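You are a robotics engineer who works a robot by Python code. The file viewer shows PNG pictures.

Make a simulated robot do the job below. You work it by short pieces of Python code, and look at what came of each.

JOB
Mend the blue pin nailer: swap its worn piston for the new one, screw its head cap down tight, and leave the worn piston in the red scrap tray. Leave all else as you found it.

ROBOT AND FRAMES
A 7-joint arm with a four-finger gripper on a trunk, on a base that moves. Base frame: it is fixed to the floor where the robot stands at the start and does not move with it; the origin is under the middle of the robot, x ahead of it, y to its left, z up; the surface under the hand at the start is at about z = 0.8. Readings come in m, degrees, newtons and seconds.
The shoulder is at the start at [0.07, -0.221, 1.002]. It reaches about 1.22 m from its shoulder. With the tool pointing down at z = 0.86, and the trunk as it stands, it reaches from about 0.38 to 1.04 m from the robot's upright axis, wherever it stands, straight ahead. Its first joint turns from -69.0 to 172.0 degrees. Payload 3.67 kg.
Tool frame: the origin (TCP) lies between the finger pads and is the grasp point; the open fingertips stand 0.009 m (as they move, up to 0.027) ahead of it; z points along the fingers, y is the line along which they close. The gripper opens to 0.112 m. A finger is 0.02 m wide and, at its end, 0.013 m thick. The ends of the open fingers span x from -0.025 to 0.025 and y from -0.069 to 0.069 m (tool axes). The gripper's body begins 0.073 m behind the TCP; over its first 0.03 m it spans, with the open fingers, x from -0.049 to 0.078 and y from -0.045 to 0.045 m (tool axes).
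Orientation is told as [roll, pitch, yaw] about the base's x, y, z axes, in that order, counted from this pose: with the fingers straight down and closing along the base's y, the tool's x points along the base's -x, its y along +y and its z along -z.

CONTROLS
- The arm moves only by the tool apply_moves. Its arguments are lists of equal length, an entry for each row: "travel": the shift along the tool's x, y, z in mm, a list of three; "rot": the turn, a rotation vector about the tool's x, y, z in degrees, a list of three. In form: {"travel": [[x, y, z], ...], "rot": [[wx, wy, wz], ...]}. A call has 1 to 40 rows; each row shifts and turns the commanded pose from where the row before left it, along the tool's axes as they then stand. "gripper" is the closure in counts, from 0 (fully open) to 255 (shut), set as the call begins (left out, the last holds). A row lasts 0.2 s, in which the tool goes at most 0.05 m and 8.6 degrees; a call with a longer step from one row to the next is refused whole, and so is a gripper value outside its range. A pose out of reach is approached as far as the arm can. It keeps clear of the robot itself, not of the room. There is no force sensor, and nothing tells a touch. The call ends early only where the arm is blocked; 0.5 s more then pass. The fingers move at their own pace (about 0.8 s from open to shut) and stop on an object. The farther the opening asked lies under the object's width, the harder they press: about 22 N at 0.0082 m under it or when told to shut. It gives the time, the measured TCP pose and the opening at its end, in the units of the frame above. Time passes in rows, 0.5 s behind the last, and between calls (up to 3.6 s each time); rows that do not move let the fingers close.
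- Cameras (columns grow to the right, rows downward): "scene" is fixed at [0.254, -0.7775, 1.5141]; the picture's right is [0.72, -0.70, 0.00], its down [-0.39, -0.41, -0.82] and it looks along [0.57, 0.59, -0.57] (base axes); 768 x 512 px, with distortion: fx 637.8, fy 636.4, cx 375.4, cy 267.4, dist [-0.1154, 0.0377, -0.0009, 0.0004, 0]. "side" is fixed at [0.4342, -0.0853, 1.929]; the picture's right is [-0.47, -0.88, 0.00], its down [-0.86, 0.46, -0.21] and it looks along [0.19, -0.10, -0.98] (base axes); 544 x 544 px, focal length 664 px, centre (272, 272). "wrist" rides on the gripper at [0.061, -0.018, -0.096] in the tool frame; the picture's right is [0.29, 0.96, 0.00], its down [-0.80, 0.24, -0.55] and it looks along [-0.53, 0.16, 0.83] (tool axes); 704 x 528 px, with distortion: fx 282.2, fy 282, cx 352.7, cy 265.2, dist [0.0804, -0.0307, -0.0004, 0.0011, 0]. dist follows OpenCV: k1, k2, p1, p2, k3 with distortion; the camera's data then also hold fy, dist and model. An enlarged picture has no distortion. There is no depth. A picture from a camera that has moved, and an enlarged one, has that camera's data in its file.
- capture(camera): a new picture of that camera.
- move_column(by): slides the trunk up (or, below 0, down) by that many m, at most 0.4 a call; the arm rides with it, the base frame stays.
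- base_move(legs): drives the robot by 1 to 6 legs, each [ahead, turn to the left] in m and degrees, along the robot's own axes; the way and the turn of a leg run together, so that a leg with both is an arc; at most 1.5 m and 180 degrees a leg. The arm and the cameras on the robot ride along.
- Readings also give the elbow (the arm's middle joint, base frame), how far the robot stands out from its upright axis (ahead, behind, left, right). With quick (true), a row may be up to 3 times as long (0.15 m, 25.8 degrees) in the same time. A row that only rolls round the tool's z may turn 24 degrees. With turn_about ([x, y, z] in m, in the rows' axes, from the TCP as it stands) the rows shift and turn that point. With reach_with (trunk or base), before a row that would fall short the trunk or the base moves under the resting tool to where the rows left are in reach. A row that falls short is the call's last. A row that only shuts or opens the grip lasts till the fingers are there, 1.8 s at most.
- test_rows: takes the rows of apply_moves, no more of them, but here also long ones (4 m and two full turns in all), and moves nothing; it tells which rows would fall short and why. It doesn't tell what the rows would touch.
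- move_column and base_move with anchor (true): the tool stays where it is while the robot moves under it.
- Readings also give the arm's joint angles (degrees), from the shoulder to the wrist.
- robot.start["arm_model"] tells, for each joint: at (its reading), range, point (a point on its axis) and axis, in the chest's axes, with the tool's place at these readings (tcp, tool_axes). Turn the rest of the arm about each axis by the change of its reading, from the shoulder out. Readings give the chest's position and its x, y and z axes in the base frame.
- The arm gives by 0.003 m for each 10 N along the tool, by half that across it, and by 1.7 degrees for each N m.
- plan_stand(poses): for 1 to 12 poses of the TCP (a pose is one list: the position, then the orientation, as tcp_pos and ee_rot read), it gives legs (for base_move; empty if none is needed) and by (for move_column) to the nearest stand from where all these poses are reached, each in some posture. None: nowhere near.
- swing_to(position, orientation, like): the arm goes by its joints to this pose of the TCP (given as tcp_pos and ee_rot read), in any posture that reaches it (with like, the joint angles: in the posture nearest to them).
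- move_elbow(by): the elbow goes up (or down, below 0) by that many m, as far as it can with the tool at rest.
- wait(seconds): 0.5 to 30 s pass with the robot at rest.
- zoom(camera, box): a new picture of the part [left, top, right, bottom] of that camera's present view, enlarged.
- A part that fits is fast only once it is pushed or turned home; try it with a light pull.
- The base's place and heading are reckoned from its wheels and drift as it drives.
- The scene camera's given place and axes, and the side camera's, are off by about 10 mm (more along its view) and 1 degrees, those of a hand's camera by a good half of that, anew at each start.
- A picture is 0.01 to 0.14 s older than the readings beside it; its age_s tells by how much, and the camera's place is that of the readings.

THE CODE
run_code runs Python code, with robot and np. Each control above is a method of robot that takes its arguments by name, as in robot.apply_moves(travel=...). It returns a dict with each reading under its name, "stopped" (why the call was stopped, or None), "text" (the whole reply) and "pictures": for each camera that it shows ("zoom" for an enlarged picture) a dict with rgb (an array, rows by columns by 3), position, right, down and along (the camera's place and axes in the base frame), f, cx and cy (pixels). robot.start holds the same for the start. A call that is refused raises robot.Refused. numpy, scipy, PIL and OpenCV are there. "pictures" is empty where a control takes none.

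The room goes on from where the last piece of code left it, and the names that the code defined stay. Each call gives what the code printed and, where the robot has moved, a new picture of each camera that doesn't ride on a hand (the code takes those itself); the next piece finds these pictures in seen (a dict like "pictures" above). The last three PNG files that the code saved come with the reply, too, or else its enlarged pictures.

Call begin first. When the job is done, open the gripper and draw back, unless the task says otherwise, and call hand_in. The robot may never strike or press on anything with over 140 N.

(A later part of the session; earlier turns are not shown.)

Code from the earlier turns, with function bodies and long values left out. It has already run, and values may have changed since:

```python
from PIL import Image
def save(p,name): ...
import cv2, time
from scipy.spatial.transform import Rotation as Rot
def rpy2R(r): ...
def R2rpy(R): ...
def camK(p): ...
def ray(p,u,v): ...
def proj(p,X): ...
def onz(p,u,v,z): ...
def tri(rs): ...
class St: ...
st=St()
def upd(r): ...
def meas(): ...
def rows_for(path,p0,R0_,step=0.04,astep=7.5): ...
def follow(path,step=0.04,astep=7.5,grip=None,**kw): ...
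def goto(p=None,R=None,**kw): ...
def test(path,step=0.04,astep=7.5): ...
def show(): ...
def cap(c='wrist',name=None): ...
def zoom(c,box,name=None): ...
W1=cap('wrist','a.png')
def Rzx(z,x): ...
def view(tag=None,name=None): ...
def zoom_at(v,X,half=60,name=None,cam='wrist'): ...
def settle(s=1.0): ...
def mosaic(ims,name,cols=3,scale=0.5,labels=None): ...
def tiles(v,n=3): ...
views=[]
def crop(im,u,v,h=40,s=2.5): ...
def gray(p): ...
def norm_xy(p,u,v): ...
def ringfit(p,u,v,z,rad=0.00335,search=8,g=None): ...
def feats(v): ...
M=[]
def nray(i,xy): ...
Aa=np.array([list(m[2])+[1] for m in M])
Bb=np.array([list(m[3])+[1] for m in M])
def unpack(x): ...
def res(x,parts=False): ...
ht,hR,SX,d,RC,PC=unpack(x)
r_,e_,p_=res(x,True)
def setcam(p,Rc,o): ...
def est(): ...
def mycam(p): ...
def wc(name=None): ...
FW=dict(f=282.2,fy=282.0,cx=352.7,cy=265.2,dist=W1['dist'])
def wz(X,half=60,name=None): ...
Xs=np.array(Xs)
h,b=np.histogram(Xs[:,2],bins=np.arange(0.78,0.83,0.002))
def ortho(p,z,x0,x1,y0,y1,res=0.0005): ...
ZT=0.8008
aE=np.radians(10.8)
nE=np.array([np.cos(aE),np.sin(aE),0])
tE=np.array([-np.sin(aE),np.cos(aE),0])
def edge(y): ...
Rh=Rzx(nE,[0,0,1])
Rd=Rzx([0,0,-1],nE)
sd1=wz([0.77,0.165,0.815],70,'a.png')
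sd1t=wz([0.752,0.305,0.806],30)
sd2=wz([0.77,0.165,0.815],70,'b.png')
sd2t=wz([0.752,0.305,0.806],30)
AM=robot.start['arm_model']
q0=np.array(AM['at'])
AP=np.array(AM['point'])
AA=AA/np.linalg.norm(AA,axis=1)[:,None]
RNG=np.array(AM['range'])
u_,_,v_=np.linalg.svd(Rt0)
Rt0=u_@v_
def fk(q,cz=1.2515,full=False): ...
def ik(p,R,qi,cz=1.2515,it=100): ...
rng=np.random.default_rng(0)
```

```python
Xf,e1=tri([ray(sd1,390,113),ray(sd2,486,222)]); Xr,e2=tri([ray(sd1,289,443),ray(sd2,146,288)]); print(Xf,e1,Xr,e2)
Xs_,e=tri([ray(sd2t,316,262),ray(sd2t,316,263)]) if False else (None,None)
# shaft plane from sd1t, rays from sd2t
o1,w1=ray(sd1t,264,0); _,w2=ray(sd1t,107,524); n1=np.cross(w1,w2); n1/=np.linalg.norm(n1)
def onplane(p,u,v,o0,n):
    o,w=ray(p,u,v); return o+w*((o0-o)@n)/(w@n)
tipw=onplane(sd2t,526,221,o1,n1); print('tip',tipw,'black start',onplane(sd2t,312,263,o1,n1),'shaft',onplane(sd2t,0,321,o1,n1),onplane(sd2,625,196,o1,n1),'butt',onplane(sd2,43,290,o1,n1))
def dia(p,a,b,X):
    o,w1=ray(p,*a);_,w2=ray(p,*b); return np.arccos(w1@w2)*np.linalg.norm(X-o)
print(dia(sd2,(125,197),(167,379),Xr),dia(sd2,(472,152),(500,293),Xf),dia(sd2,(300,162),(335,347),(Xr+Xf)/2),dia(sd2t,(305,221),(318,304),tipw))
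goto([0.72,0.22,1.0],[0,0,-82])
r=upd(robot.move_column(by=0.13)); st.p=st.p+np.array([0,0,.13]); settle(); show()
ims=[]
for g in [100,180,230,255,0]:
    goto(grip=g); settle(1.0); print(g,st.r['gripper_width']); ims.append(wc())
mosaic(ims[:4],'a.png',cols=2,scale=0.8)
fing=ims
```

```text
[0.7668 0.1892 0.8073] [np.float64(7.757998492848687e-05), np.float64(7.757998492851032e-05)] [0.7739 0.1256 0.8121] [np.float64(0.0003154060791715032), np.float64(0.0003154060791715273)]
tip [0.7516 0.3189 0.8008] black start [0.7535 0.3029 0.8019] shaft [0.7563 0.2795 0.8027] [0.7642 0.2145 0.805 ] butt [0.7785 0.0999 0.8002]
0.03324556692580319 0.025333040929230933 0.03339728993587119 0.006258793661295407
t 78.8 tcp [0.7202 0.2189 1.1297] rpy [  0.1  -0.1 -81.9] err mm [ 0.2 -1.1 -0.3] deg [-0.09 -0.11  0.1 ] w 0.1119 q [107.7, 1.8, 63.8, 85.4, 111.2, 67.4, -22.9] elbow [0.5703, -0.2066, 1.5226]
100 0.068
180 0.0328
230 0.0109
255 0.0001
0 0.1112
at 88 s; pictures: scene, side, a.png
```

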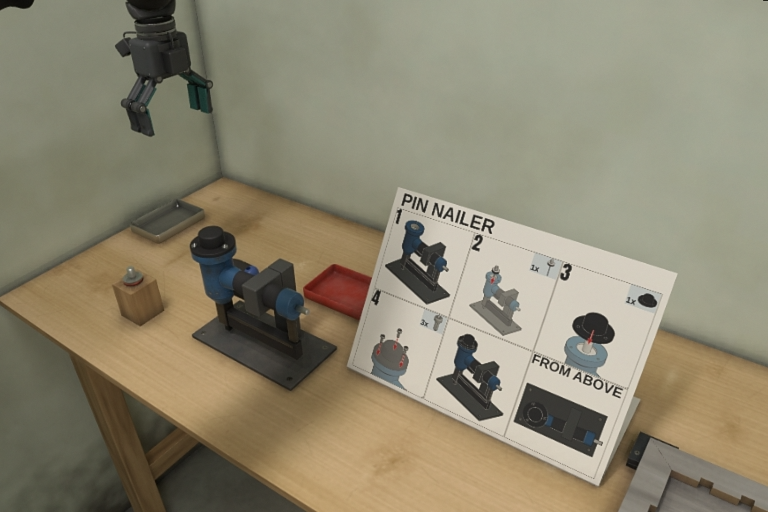

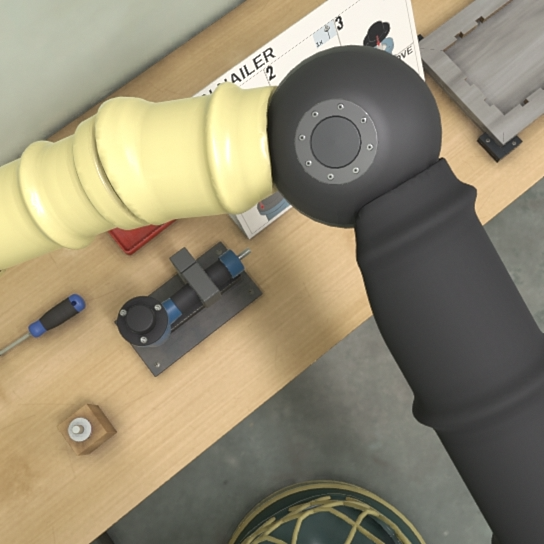

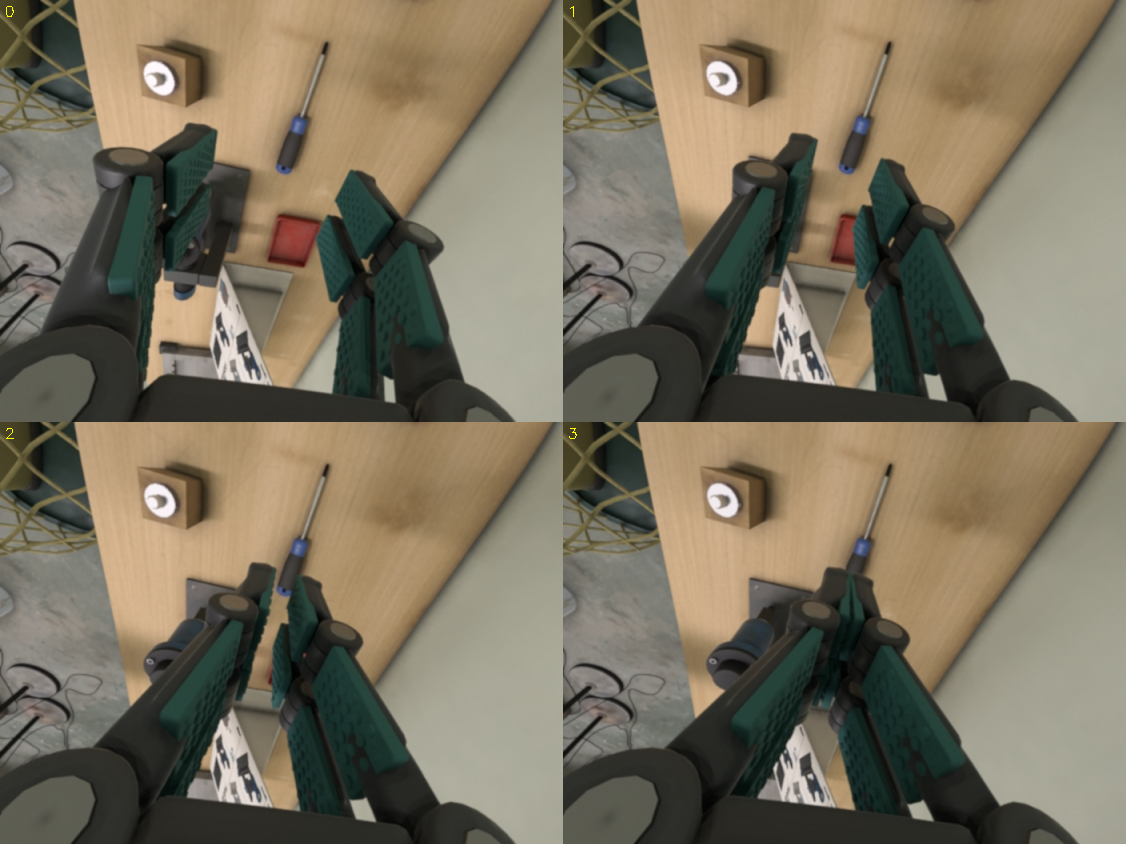

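```python
def toolcam(p): return setcam(p,hR,ht)
fz={}
for g in [100,180,230]:
    goto(grip=g); settle(1.0); fz[g]=toolcam(zoom('wrist',[230,140,510,350])); fz[g]['w']=st.r['gripper_width']
goto(grip=100)
save(fz[100],'a.png');save(fz[180],'b.png');save(fz[230],'c.png')
```

```text
at 93 s; pictures: scene, side, a.png, b.png, c.png
```

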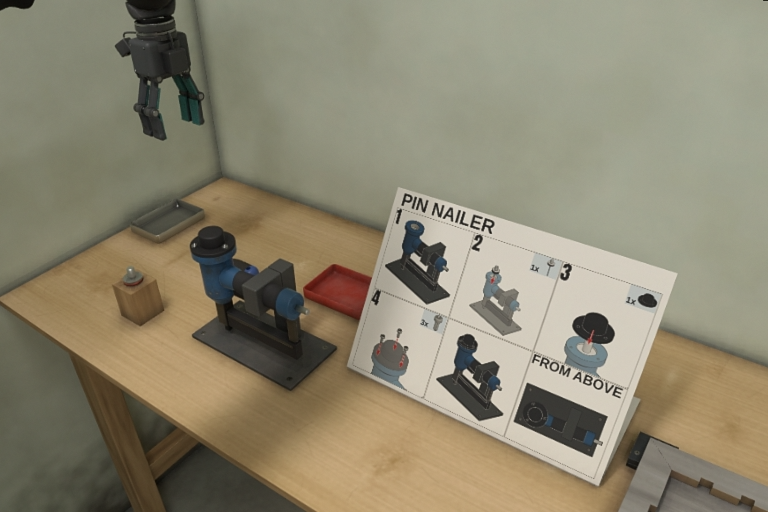

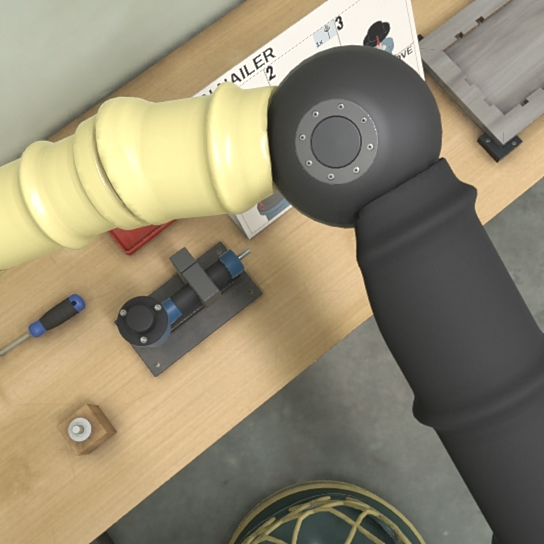

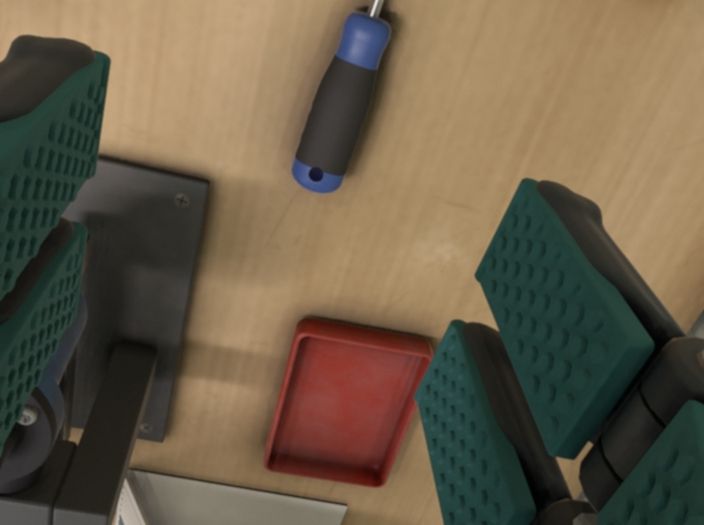

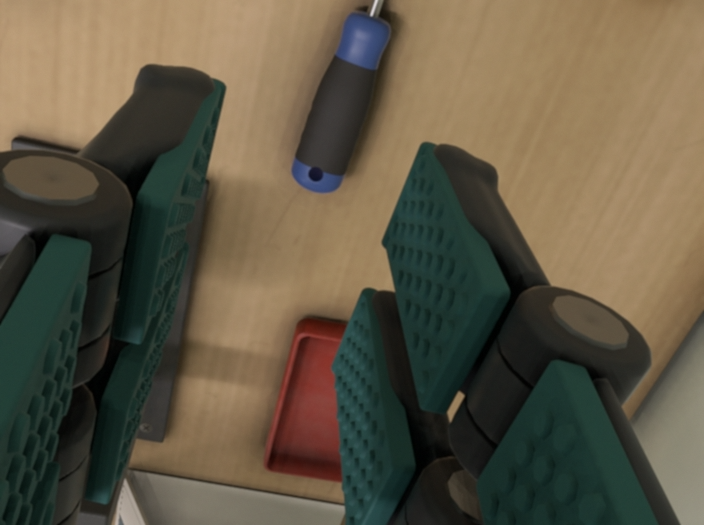

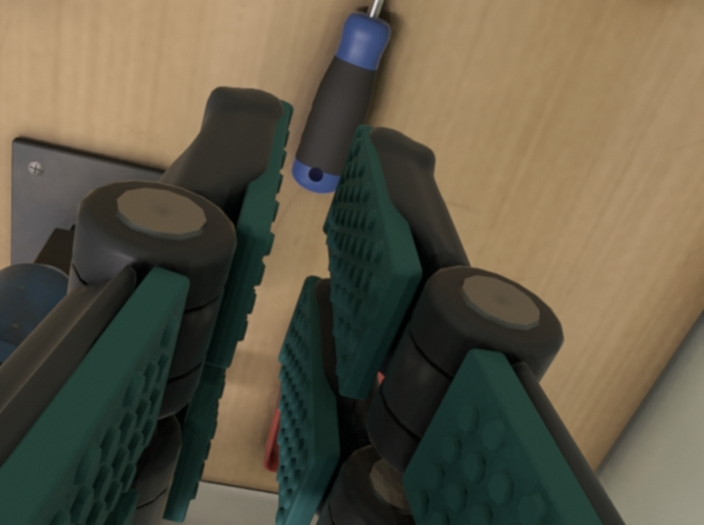

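```python
Y=np.array([0,1.,0])
for g,pts,lp in [(100,[(523,180),(475,275),(453,321),(415,396),(628,349),(549,454)],(110,57)),(180,[(422,144),(382,243),(363,290),(332,366),(490,297),(420,408)],(226,84)),(230,[(358,127),(323,230),(306,278),(278,356),(403,280),(341,395)],(292,107))]:
    w=fz[g]['w']; print(g,w,[ (onplane(fz[g],u,v,Y*(w/2+0.0005),Y)*1000).round(1)[[0,2]].tolist() for u,v in pts], (onplane(fz[g],*lp,-Y*(w/2+.0005),Y)*1000).round(1))
for p,uv,z in [(sd1,(289,443),0.817),(sd2,(146,288),0.817),(sd1,(390,113),0.8135),(sd2,(486,222),0.8135),(sd2,(625,196),0.8115),(sd2t,(526,221),0.8037),(sd2,(43,290),0.818)]: print(onz(p,*uv,z))
p=mycam(fz[100]); print(onz(p,317,172,0.817),onz(p,357,62,0.8135),onz(p,312,192,0.817))
```

```text
100 0.0675 [[24.6, 21.0], [5.3, 21.2], [-5.0, 20.7], [-24.4, 20.9], [25.2, -25.8], [7.0, -24.8]] [ 24.4 -34.2  22.4]
180 0.0327 [[24.5, 24.5], [5.0, 24.6], [-5.6, 24.6], [-24.9, 24.8], [26.9, -25.6], [7.8, -22.6]] [ 21.1 -16.8  35.9]
230 0.0107 [[24.0, 25.1], [4.5, 24.5], [-6.3, 24.9], [-26.5, 26.0], [28.7, -30.0], [9.6, -25.9]] [26.  -5.8 19.1]
[0.7734 0.1276 0.817 ]
[0.7717 0.1285 0.817 ]
[0.7663 0.1906 0.8135]
[0.7642 0.1906 0.8135]
[0.7616 0.2154 0.8115]
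[0.7506 0.3181 0.8037]
[0.7706 0.1105 0.818 ]
[0.7731 0.1228 0.817 ] [0.7664 0.1899 0.8135] [0.7759 0.1097 0.817 ]
at 93 s; pictures: none, as the robot has not moved
```

```python
SD_HOME=dict(p=np.array([0.7698,0.152,0.830]),yaw=-83.4)
goto([0.7698,0.152,1.0],[0,0,-83.4]); goto([0.7698,0.152,0.88]); settle(); show()
p=wc('a.png')
goto(SD_HOME['p'],step=0.015); settle(); show()
p=wc(); im=p['rgb'].copy()
for z_ in [0.0145]:
  for x_ in np.arange(-0.04,0.17,0.01):
    uv=proj(toolcam(p),[x_,0,z_+max(0,x_)*0.07])[0]; cv2.circle(im,tuple(uv.round().astype(int).tolist()),2,(255,0,0),-1)
Image.fromarray(im).save('b.png')
```

```text
t 97.0 tcp [0.7684 0.1495 0.8793] rpy [  0.2   0.1 -83.2] err mm [-1.4 -2.5 -0.7] deg [ 0.12 -0.19  0.2 ] w 0.0687 q [89.7, 2.1, 54.1, 74.2, 100.7, 55.4, -27.8] elbow [0.5937, -0.2077, 1.3687]
t 99.3 tcp [0.7693 0.1509 0.8303] rpy [  0.2   0.1 -83.2] err mm [-0.5 -1.1  0.3] deg [ 0.12 -0.19  0.2 ] w 0.0687 q [85.7, 0.5, 53.0, 69.9, 99.5, 53.7, -28.9] elbow [0.5855, -0.1953, 1.3287]
at 99 s; pictures: scene, side, a.png, b.png
```

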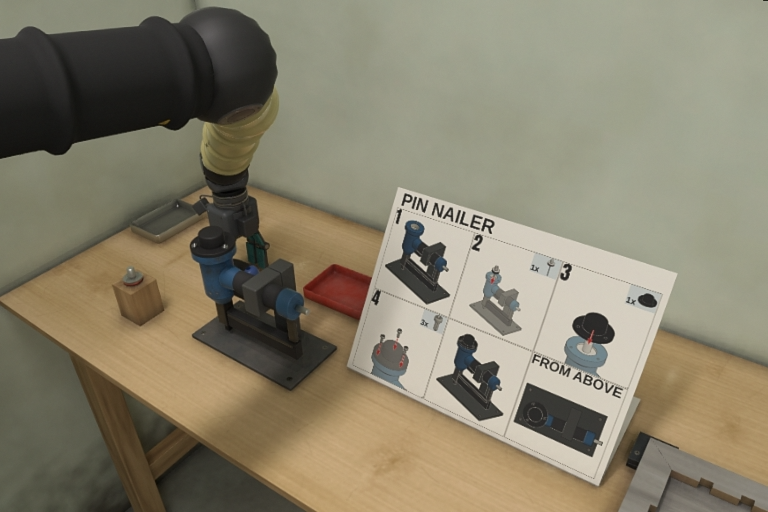

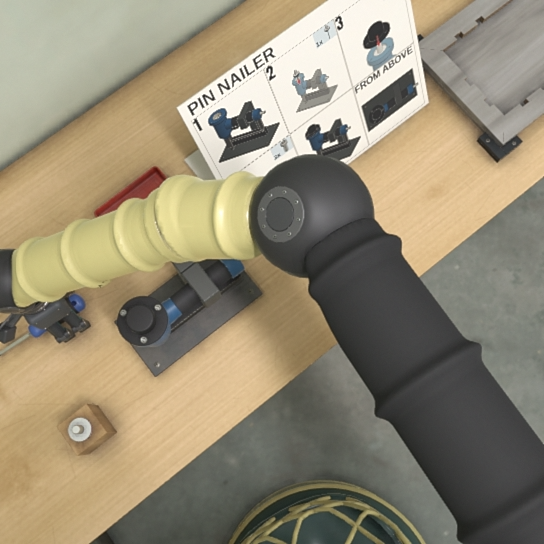

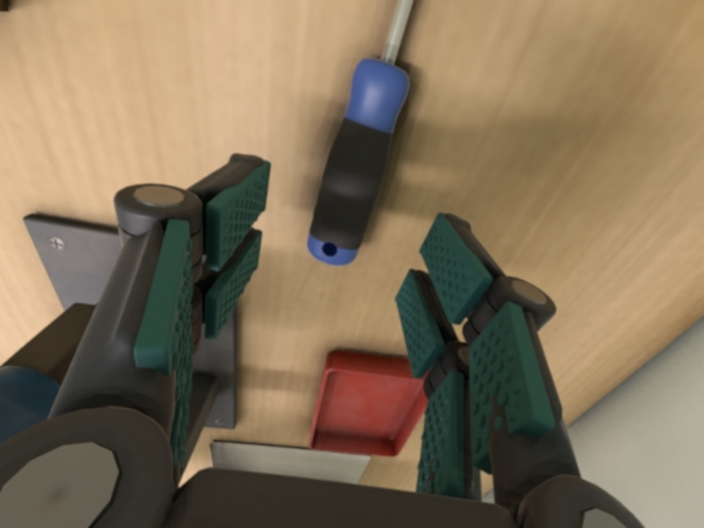

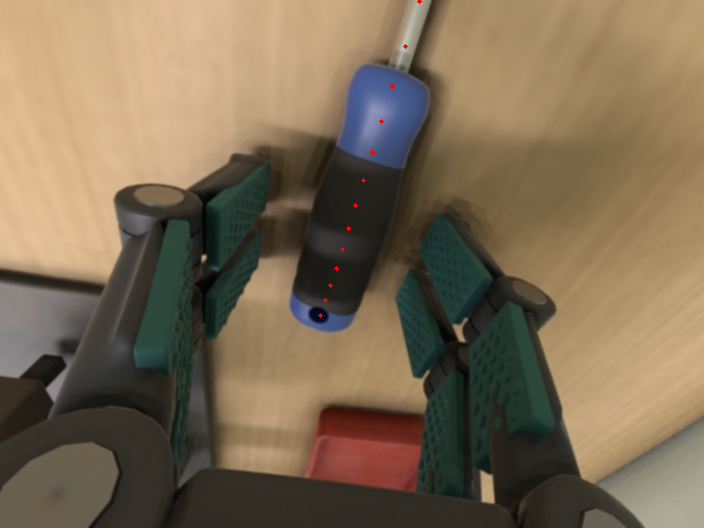

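```python
def grip(g,wait=0.5):
    r=upd(robot.apply_moves(travel=[[0,0,0]],rot=[[0,0,0]],gripper=int(g))); st.grip=int(g)
    if wait: settle(wait)
    return st.r['gripper_width']
print(grip(165)); print(grip(255))
goto(st.p+[0,0,0.03],step=0.01); show(); a=wc()
goto([0.7698,0.152,1.0]); goto([0.70,0.26,1.02]); 
e=edge(0.28); print(e)
print(test([(e+nE*0.05+[0,0,0.22],Rd),(e+[0,0,0.03],Rd)]))
mosaic([a,wc()],'a.png',cols=2,scale=1); show()
```

```text
0.0398
0.0334
t 102.5 tcp [0.7691 0.1502 0.8602] rpy [  0.1   0.  -83.2] err mm [-0.7 -1.8  0.2] deg [ 0.01 -0.1   0.2 ] w 0.0334 q [88.0, 1.5, 53.8, 72.6, 100.0, 54.8, -28.1] elbow [0.5907, -0.2036, 1.3538]
[0.4116 0.28   0.8008]
every row is in reach
t 105.0 tcp [0.6979 0.2571 1.0184] rpy [  0.1  -0.2 -83.2] err mm [-2.1 -2.9 -1.6] deg [-0.19 -0.12  0.2 ] w 0.0334 q [99.1, -3.5, 60.6, 82.0, 104.6, 62.2, -17.2] elbow [0.5824, -0.1569, 1.4555]
at 105 s; pictures: scene, side, a.png
```

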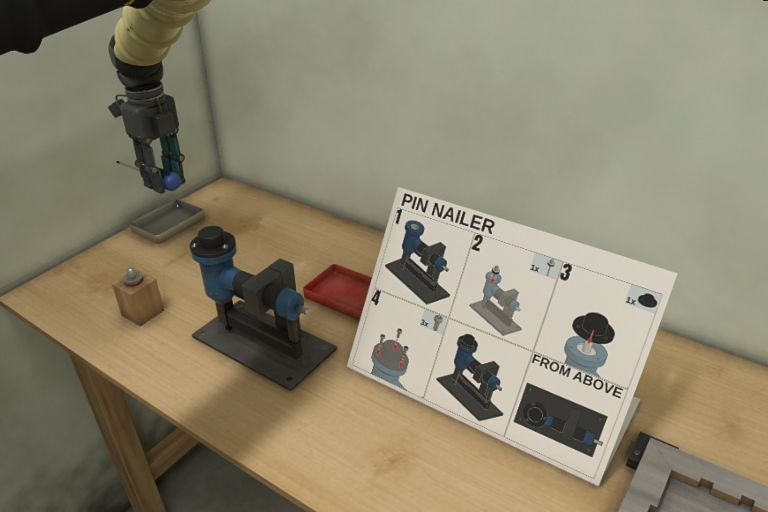

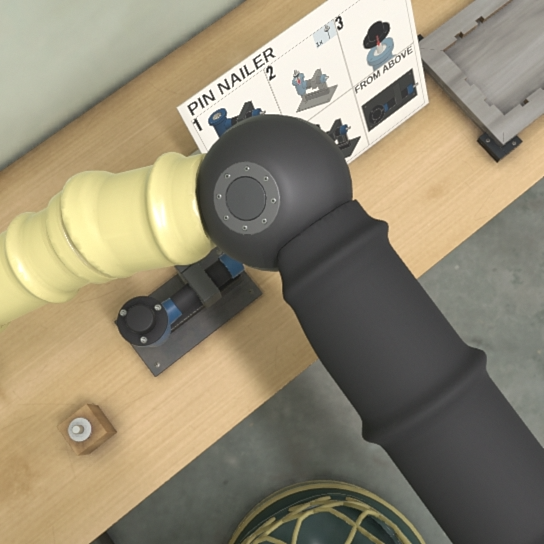

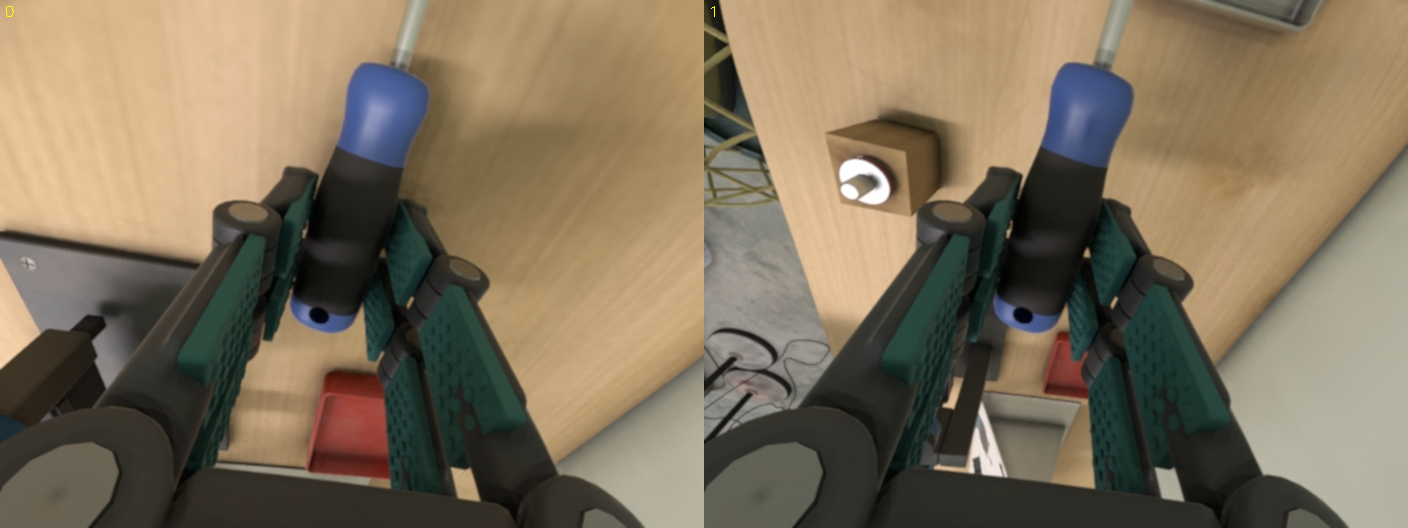

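```python
goto([0.64,0.26,1.02],Rd); goto(e+[0,0,0.2]); goto(e+[0,0,0.07]); settle(); show()
p=wc('a.png')
o=ortho(p,ZT,0.36,0.56,0.18,0.38,0.0004)
for yy in np.arange(0.19,0.38,0.02):
    E=edge(yy); cv2.circle(o,(int((0.38-E[1])/0.0004),int((0.56-E[0])/0.0004)),2,(255,0,0),-1)
Image.fromarray(o).save('b.png')
```

```text
t 111.9 tcp [0.4101 0.2767 0.8712] rpy [   0.1   -0.1 -169.1] err mm [-1.54 -3.3   0.4 ] deg [-0.12  0.08  0.1 ] w 0.0334 q [92.2, -13.1, 53.8, 104.7, 82.1, 54.0, 108.6] elbow [0.5706, -0.0764, 1.3803]
at 112 s; pictures: scene, side, a.png, b.png
```

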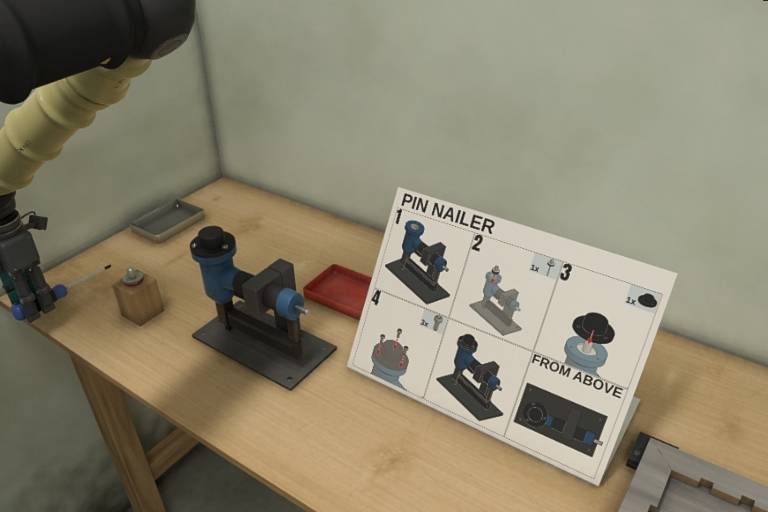

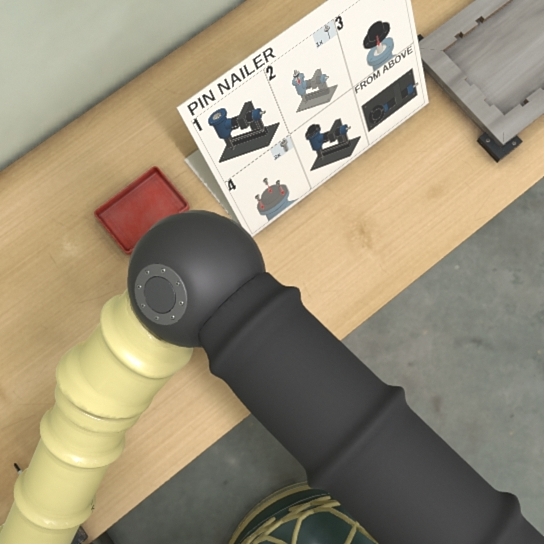

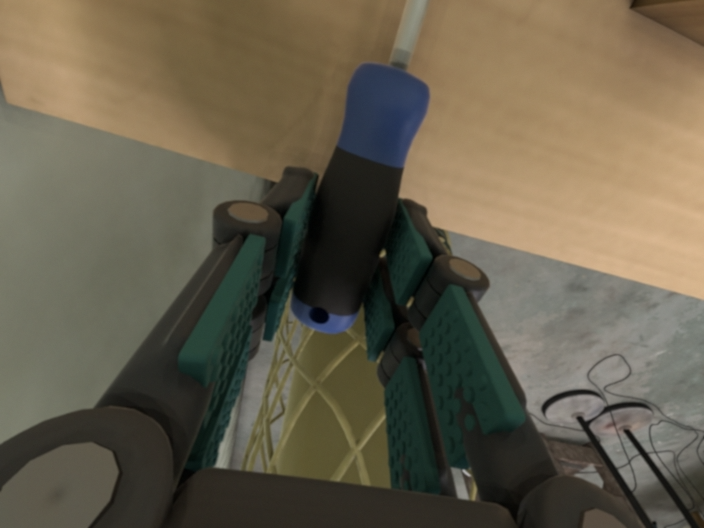

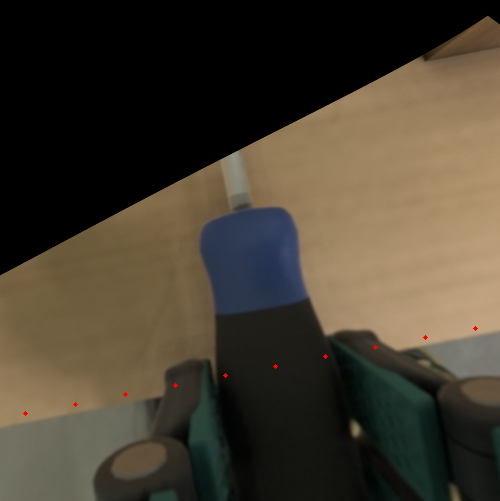

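```python
st.p=st.p+np.array([-0.0013,-0.002,0])
def edge(y): return np.array([0.3787+(0.436-y)*0.190,y,ZT])
e=edge(0.28)
goto(e+[0,0,0.04],step=0.015); goto(e+[0,0,0.0292],step=0.004); settle(); show()
a=wc()
print(grip(170,1.0)); b=wc(); settle(1.5); c=wc()
mosaic([a,b,c],'a.png',cols=2,scale=0.9)
```

```text
t 115.0 tcp [0.41   0.2799 0.8302] rpy [   0.1   -0.1 -169.1] err mm [ 1.66 -0.1   0.2 ] deg [-0.12  0.08  0.1 ] w 0.0334 q [85.6, -12.3, 53.3, 101.2, 77.3, 56.2, 107.8] elbow [0.5693, -0.0801, 1.3242]
0.0378
at 118 s; pictures: scene, side, a.png
```

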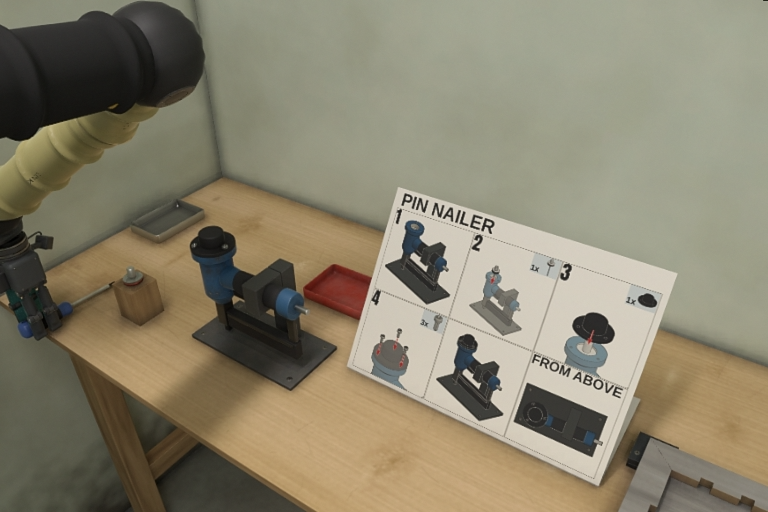

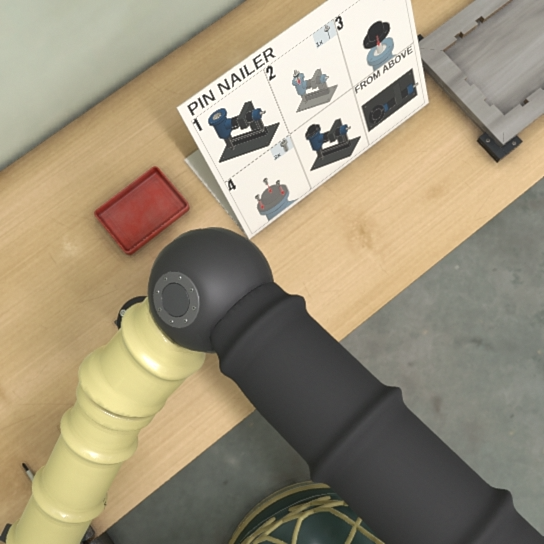

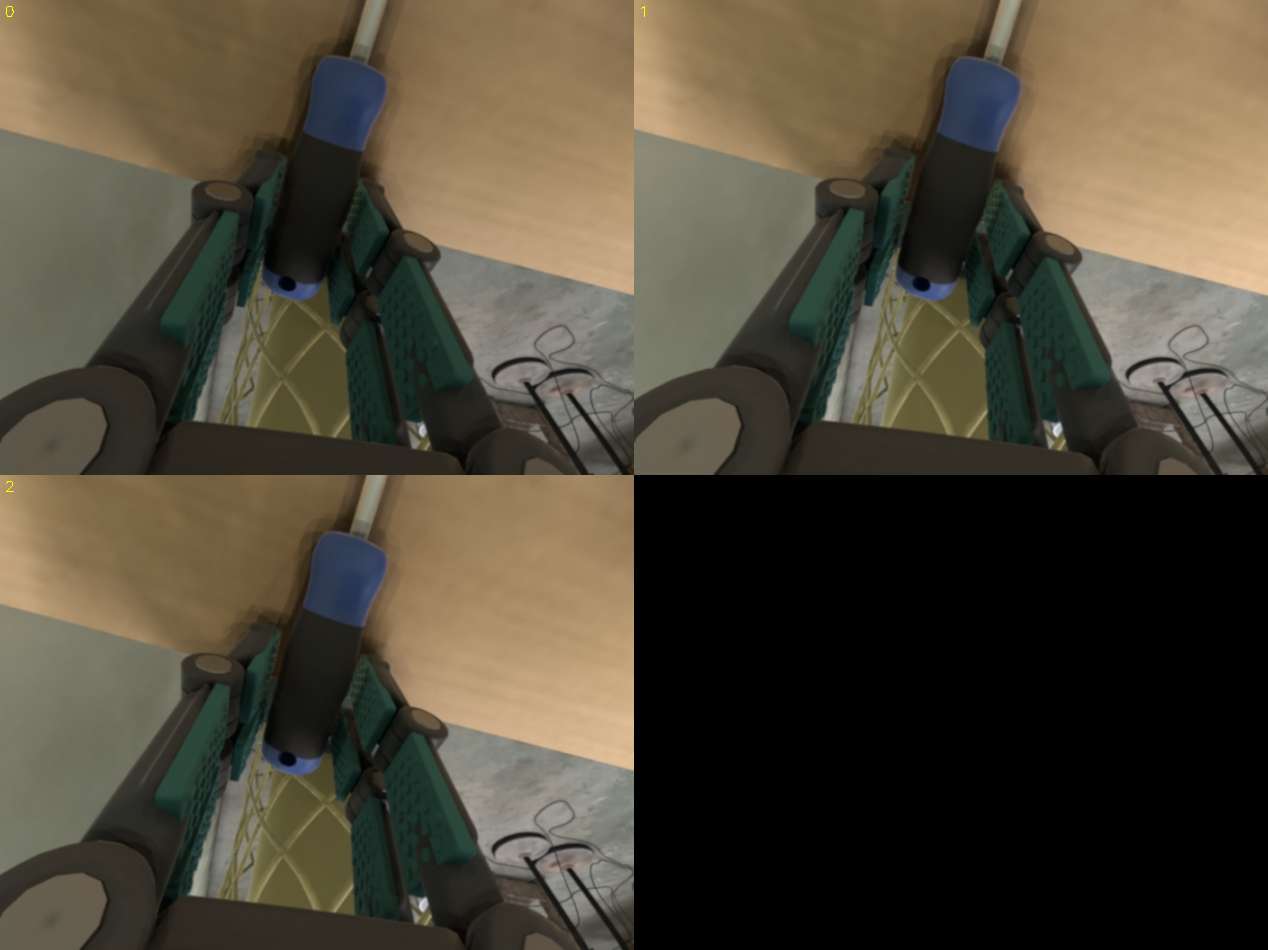

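```python
grip(120); goto(e+[0,0,0.13],step=0.02)
def Rp(deg):  # pitch from straight down (0) to level (90), pointing across the table
    a=np.radians(deg); return Rzx(nE*np.sin(a)+np.array([0,0,-np.cos(a)]), nE*np.cos(a)+np.array([0,0,np.sin(a)]))
def elbow(by):
    r=upd(robot.move_elbow(by=by)); show()
elbow(-0.15)
goto(e+[0,0,0.13],Rp(30)); show()
elbow(-0.1)
print(test([(e-nE*0.03+[0,0,0.12],Rp(60))])); print(test([(e-nE*0.06+[0,0,0.10],Rp(86))]))
a=wc('a.png')
```

```text
t 122.3 tcp [0.409  0.2807 0.9304] rpy [   0.1   -0.2 -169.1] err mm [ 0.66  0.7  -0.4 ] deg [-0.14  0.18  0.1 ] w 0.0595 q [76.9, -3.0, 72.6, 107.6, 72.3, 78.6, 103.5] elbow [0.5718, -0.1579, 1.2589]
t 123.6 tcp [0.41   0.2808 0.9324] rpy [   0.    30.1 -169.1] err mm [1.66 0.8  1.6 ] deg [ 0.02 -0.1   0.1 ] w 0.0595 q [81.2, -9.5, 62.9, 115.9, 44.4, 87.8, 124.7] elbow [0.5662, -0.1039, 1.2864]
t 124.8 tcp [0.4085 0.2819 0.9315] rpy [   0.2   30.  -169.1] err mm [0.16 1.9  0.7 ] deg [-0.17 -0.03 -0.  ] w 0.0595 q [69.8, -4.7, 70.0, 115.7, 36.7, 96.2, 114.7] elbow [0.5477, -0.1423, 1.1947]
every row is in reach
every row is in reach
at 125 s; pictures: scene, side, a.png
```

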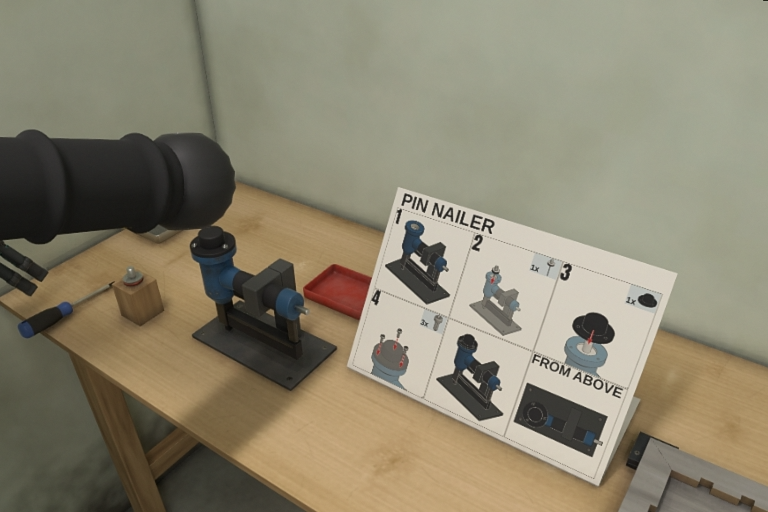

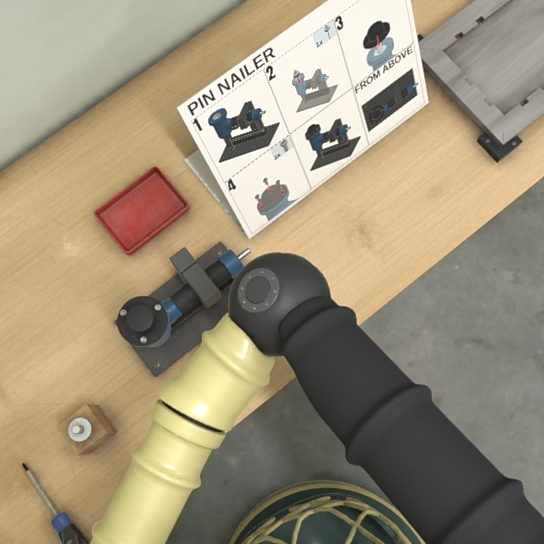

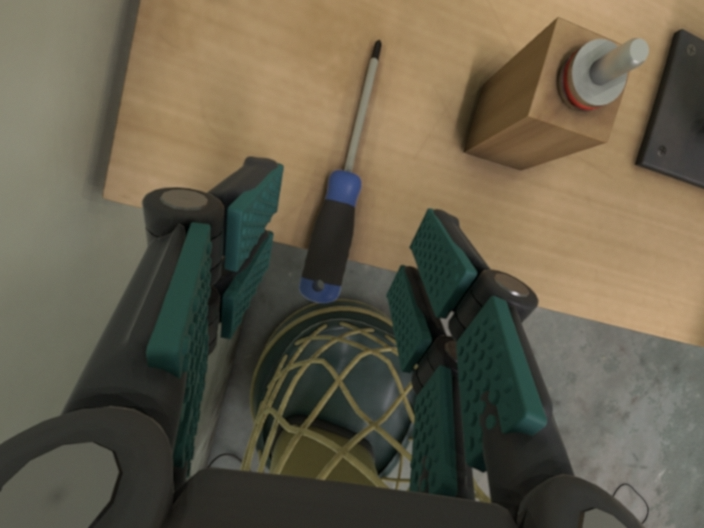

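```python
goto(e-nE*0.03+[0,0,0.12],Rp(55)); show()
elbow(-0.08)
goto(e-nE*0.06+[0,0,0.11],Rp(72)); show()
elbow(-0.06)
goto(e-nE*0.085+[0,0,0.09],Rp(86)); show()
print(test([(e-nE*0.085+[0,0,0.022],Rp(86)),(e-nE*0.03+[0,0,0.018],Rp(86))]))
a=wc('a.png')
```

```text
t 126.1 tcp [0.3812 0.2735 0.9215] rpy [   0.1   55.3 -168.9] err mm [ 2.3286 -0.8786  0.7   ] deg [ 0.   -0.31  0.22] w 0.0595 q [69.7, -12.5, 55.8, 117.1, 14.9, 110.7, 126.7] elbow [0.5323, -0.0785, 1.1931]
t 127.1 tcp [0.3807 0.2735 0.9214] rpy [   0.4   55.  -168.8] err mm [ 1.8286 -0.8786  0.6   ] deg [-0.23 -0.04  0.07] w 0.0595 q [60.6, -7.1, 61.7, 117.0, 4.8, 112.6, 114.7] elbow [0.5086, -0.1273, 1.1176]
t 130.8 tcp [0.3484 0.2693 0.9112] rpy [   0.5   72.  -168.7] err mm [-1.0028  0.5429  0.4   ] deg [-0.15 -0.03  0.02] w 0.0595 q [13.7, 5.8, 87.0, 113.4, -57.8, 91.7, 73.0] elbow [0.1942, -0.2402, 0.8749]
t 131.5 tcp [0.349  0.2695 0.9101] rpy [   0.5   71.9 -168.7] err mm [-0.4028  0.7429 -0.7   ] deg [-0.17  0.07  0.02] w 0.0595 q [11.0, 5.8, 89.3, 113.5, -59.3, 89.3, 71.5] elbow [0.1684, -0.2393, 0.8722]
t 132.2 tcp [0.3244 0.2636 0.8895] rpy [   1.6   86.2 -167.7] err mm [-0.4456 -0.4726 -1.3   ] deg [-0.07 -0.22 -0.1 ] w 0.0595 q [11.9, 7.4, 83.1, 107.0, -75.0, 88.5, 81.7] elbow [0.176, -0.2532, 0.8715]
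every row is in reach
at 132 s; pictures: scene, side, a.png
```

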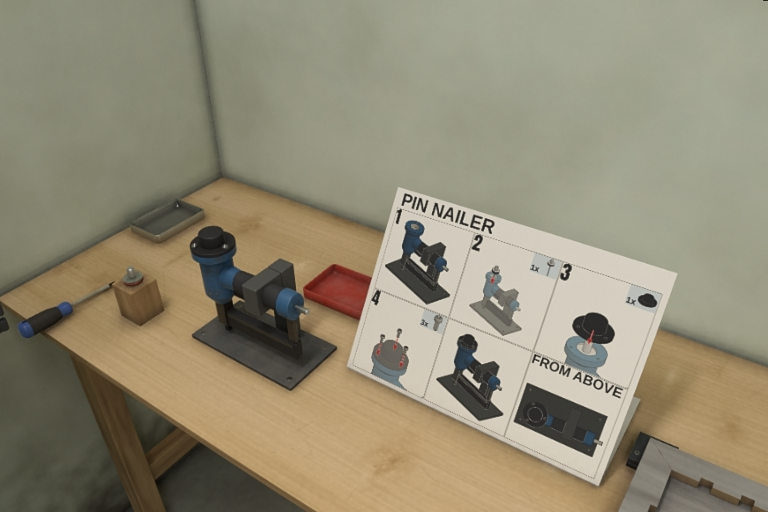

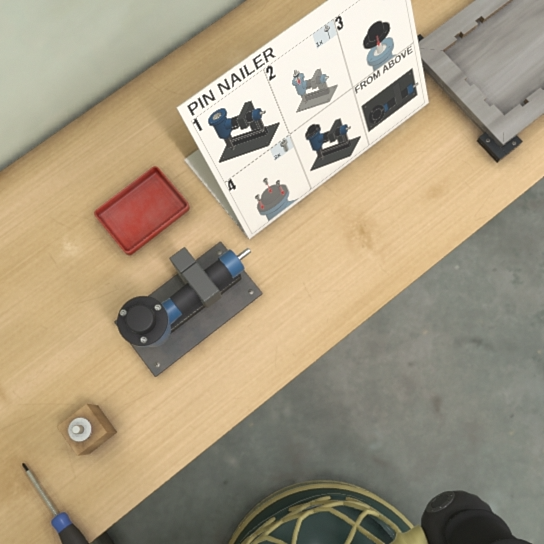

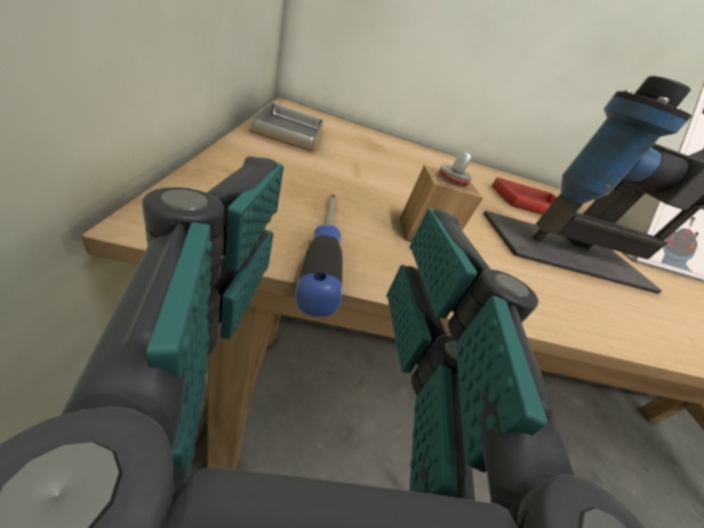

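```python
settle(); h1=wz(e+nE*0.03+[0,0,0.015],90); pis_side=wz([0.572,0.185,0.89],30,'c.png'); nail_side=wz([0.652,0.022,0.99],55)
goto(e-nE*0.085+[0,0,0.024],Rp(85.2),step=0.02); settle(); show()
h2=wz(e+nE*0.0+[0,0,0.015],120)
save(h1,'a.png'); save(h2,'b.png')
```

```text
t 135.5 tcp [0.3253 0.2649 0.8259] rpy [  -0.4   85.4 -169.6] err mm [0.4544 0.8274 1.1   ] deg [ 0.07 -0.19 -0.  ] w 0.0595 q [11.0, 7.5, 82.7, 99.7, -75.5, 86.9, 89.0] elbow [0.1641, -0.2567, 0.8727]
at 135 s; pictures: scene, side, c.png, a.png, b.png
```

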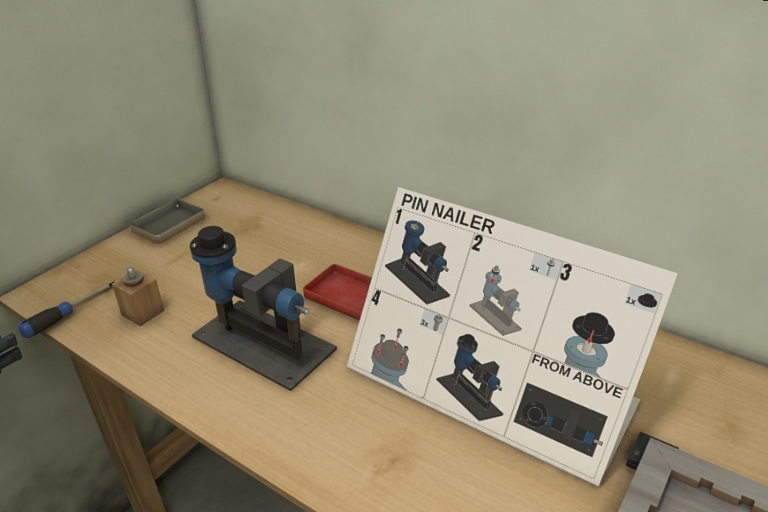

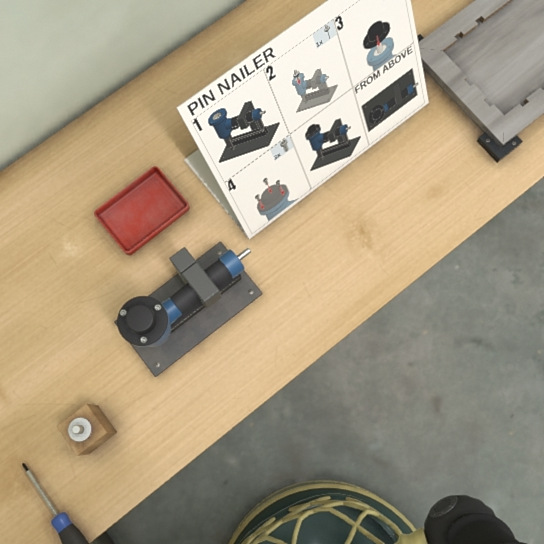

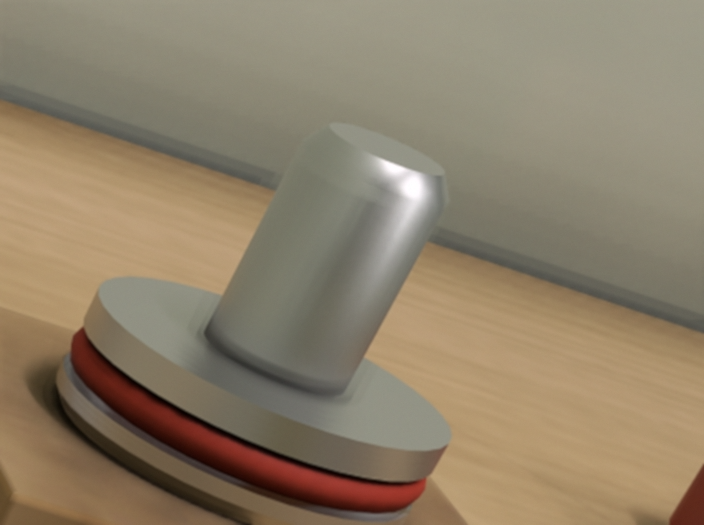

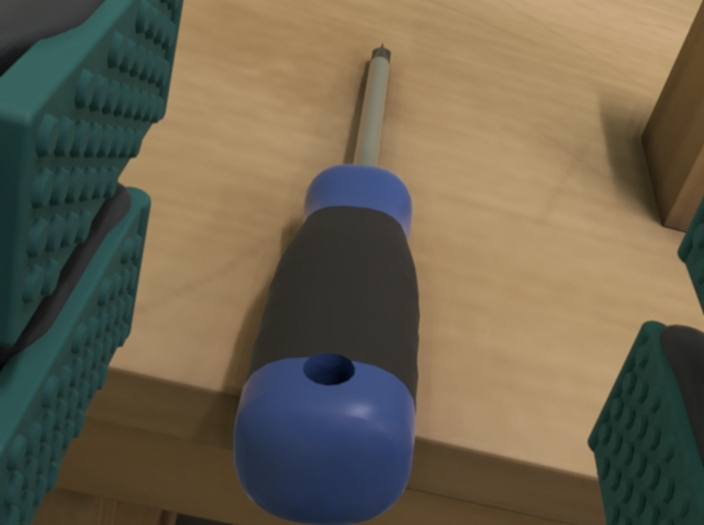

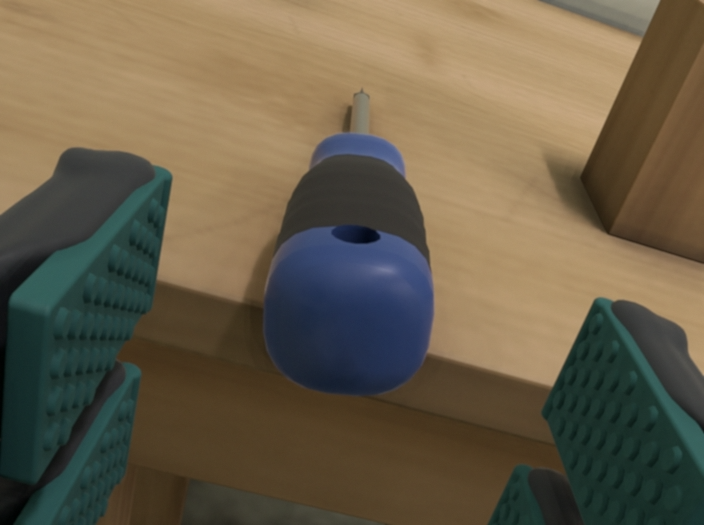

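```python
def eloc(X): d=X-e; return np.array([d@nE,d@tE,d[2]])*1000
X,err=tri([ray(h1,329,369),ray(h2,356,234)]); print('hole',eloc(X),err)
print('edge',[eloc(onz(p,u,v,ZT)) for p,u,v in [(h1,110,368),(h1,595,477),(h2,160,282),(h2,550,386)]])
print('tip',[eloc(onz(p,u,v,ZT+0.0035)) for p,u,v in [(h1,381,50),(h2,361,95)]])
# butt silhouette centre
X,err=tri([ray(h1,324,440),ray(h2,348,310)]); print('butt',eloc(X),err)
for p,uv in [(h1,(324,440)),(h2,(348,310))]: print(eloc(onplane(p,*uv,e-nE*0.033,nE)))
```

```text
hole [-26.6933   2.327   32.1223] [np.float64(0.00030906722052038803), np.float64(0.0003090672205204168)]
edge [array([-4.7792, 41.87  ,  0.    ]), array([ -3.9202, -60.5577,   0.    ]), array([-4.9095, 38.1982,  0.    ]), array([ -3.762 , -52.2728,   0.    ])]
tip [array([164.1683,   0.9459,   3.5   ]), array([165.3694,   1.2855,   3.5   ])]
butt [-30.6103  -0.0232  19.2642] [np.float64(0.0003785654035413312), np.float64(0.0003785654035413404)]
[-33.      -0.1761  21.5908]
[-33.       0.5821  20.5557]
at 135 s; pictures: none, as the robot has not moved
```

```python
Pg=e+nE*(-0.0315)+tE*0.0003+[0,0,0.0188]; Rg=Rp(85.3)
grip(140)
goto(Pg-Rg[:,2]*0.04,Rg,step=0.01); goto(Pg,step=0.008); settle(); show()
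a=wz(Pg+Rg[:,2]*0.02,130,'a.png')
print('edge',[eloc(onz(a,u,v,ZT)) for u,v in [(352,262)]])
```

```text
t 139.8 tcp [0.3765 0.2739 0.8208] rpy [   3.1   85.  -166.1] err mm [-0.8417 -0.4922  1.2   ] deg [-0.32  0.24  0.01] w 0.0504 q [13.9, 6.6, 85.3, 97.5, -71.8, 84.1, 89.5] elbow [0.193, -0.2464, 0.8782]
edge [array([12.8475, -2.8485,  0.    ])]
at 140 s; pictures: scene, side, a.png
```

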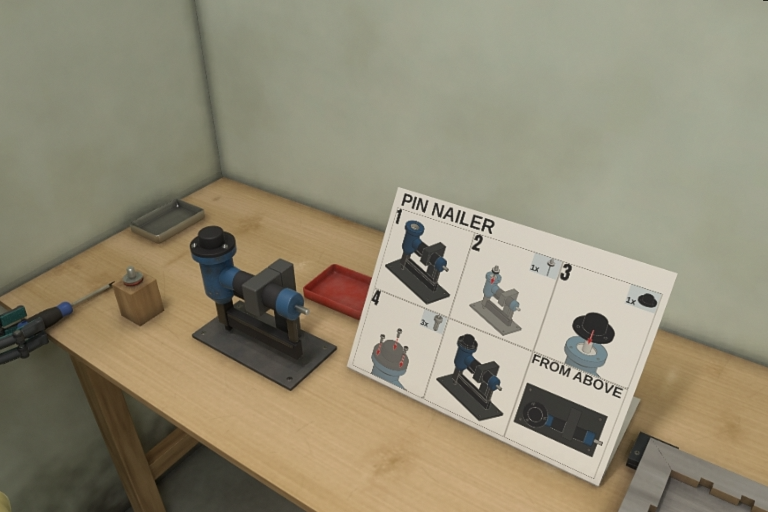

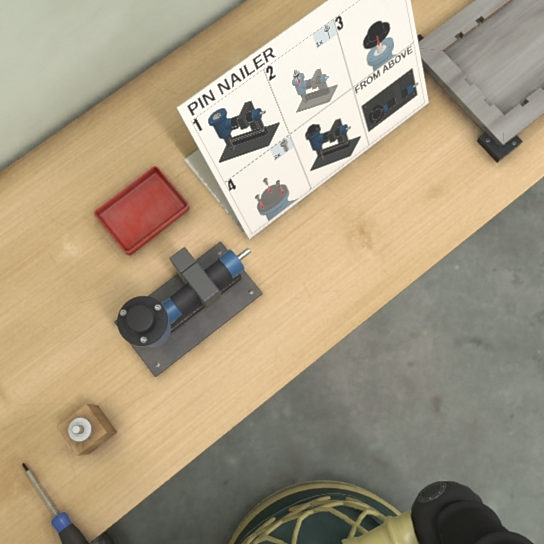

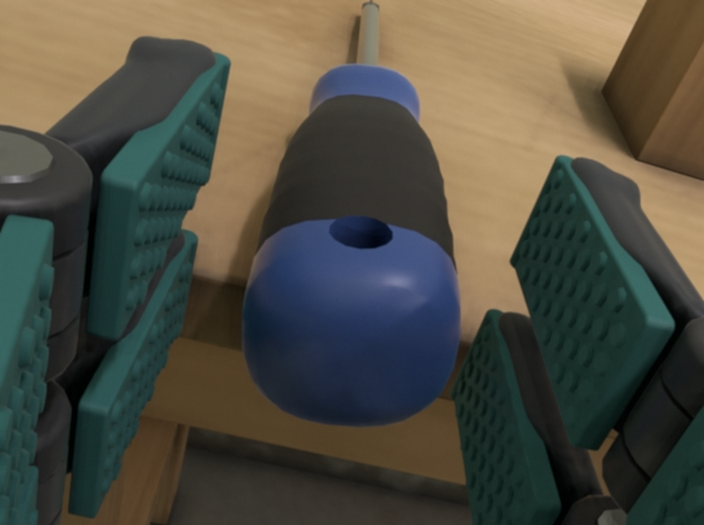

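```python
def tl(p,X): return (p['R'].T@(X-p['P']))*1000
print('edge',[ (eloc(onz(a,u,v,ZT)),tl(a,onz(a,u,v,ZT))) for u,v in [(200,279),(466,343)]])
Xh,err=tri([ray(h1,329,369),ray(h2,356,234),ray(a,361,232)]); print(eloc(Xh),tl(a,Xh),err)
Xh,err=tri([ray(h1,324,440),ray(h2,348,310),ray(a,351,315)]); print(eloc(Xh),tl(a,Xh),err)
print(tl(a,onz(a,371,8,ZT+0.0035)))
print(tl(a,onplane(a,351,315,e-nE*0.031,nE)))
```

```text
edge [(array([-4.5967, 24.4211,  0.    ]), array([-16.9616, -24.3268,  28.9016])), (array([ -3.8749, -26.4574,   0.    ]), array([-17.0206,  26.5515,  29.6258]))]
[-26.7195   2.3049  32.1646] [13.1667 -2.1372  4.1427] [np.float64(0.00028555321223860383), np.float64(0.0003343182988784604), np.float64(6.559860323498954e-05)]
[-29.7117  -0.0106  19.1261] [-0.0834  0.1473  2.2629] [np.float64(0.0007100849541533615), np.float64(0.0004099721392568612), np.float64(0.0008395767021339772)]
[  0.7267  -0.2283 196.7665]
[ 1.8689 -0.2695  0.8045]
at 140 s; pictures: none, as the robot has not moved
```

```python
print(grip(172)); print(grip(255,0.8))
a=wz(Pg+Rg[:,2]*0.02,130)
goto(Pg+[0,0,0.03],step=0.008); settle(); show()
b=wz(st.p+Rg[:,2]*0.02,130)
mosaic([a,b],'a.png',cols=2,scale=1)
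```

```text
0.0364
0.0324
t 144.4 tcp [0.3781 0.275  0.8502] rpy [  -0.5   85.5 -169.8] err mm [0.7583 0.6078 0.6   ] deg [ 0.08 -0.19 -0.1 ] w 0.0324 q [14.2, 6.7, 85.8, 100.8, -71.4, 84.6, 86.6] elbow [0.1942, -0.25, 0.8775]
at 144 s; pictures: scene, side, a.png
```

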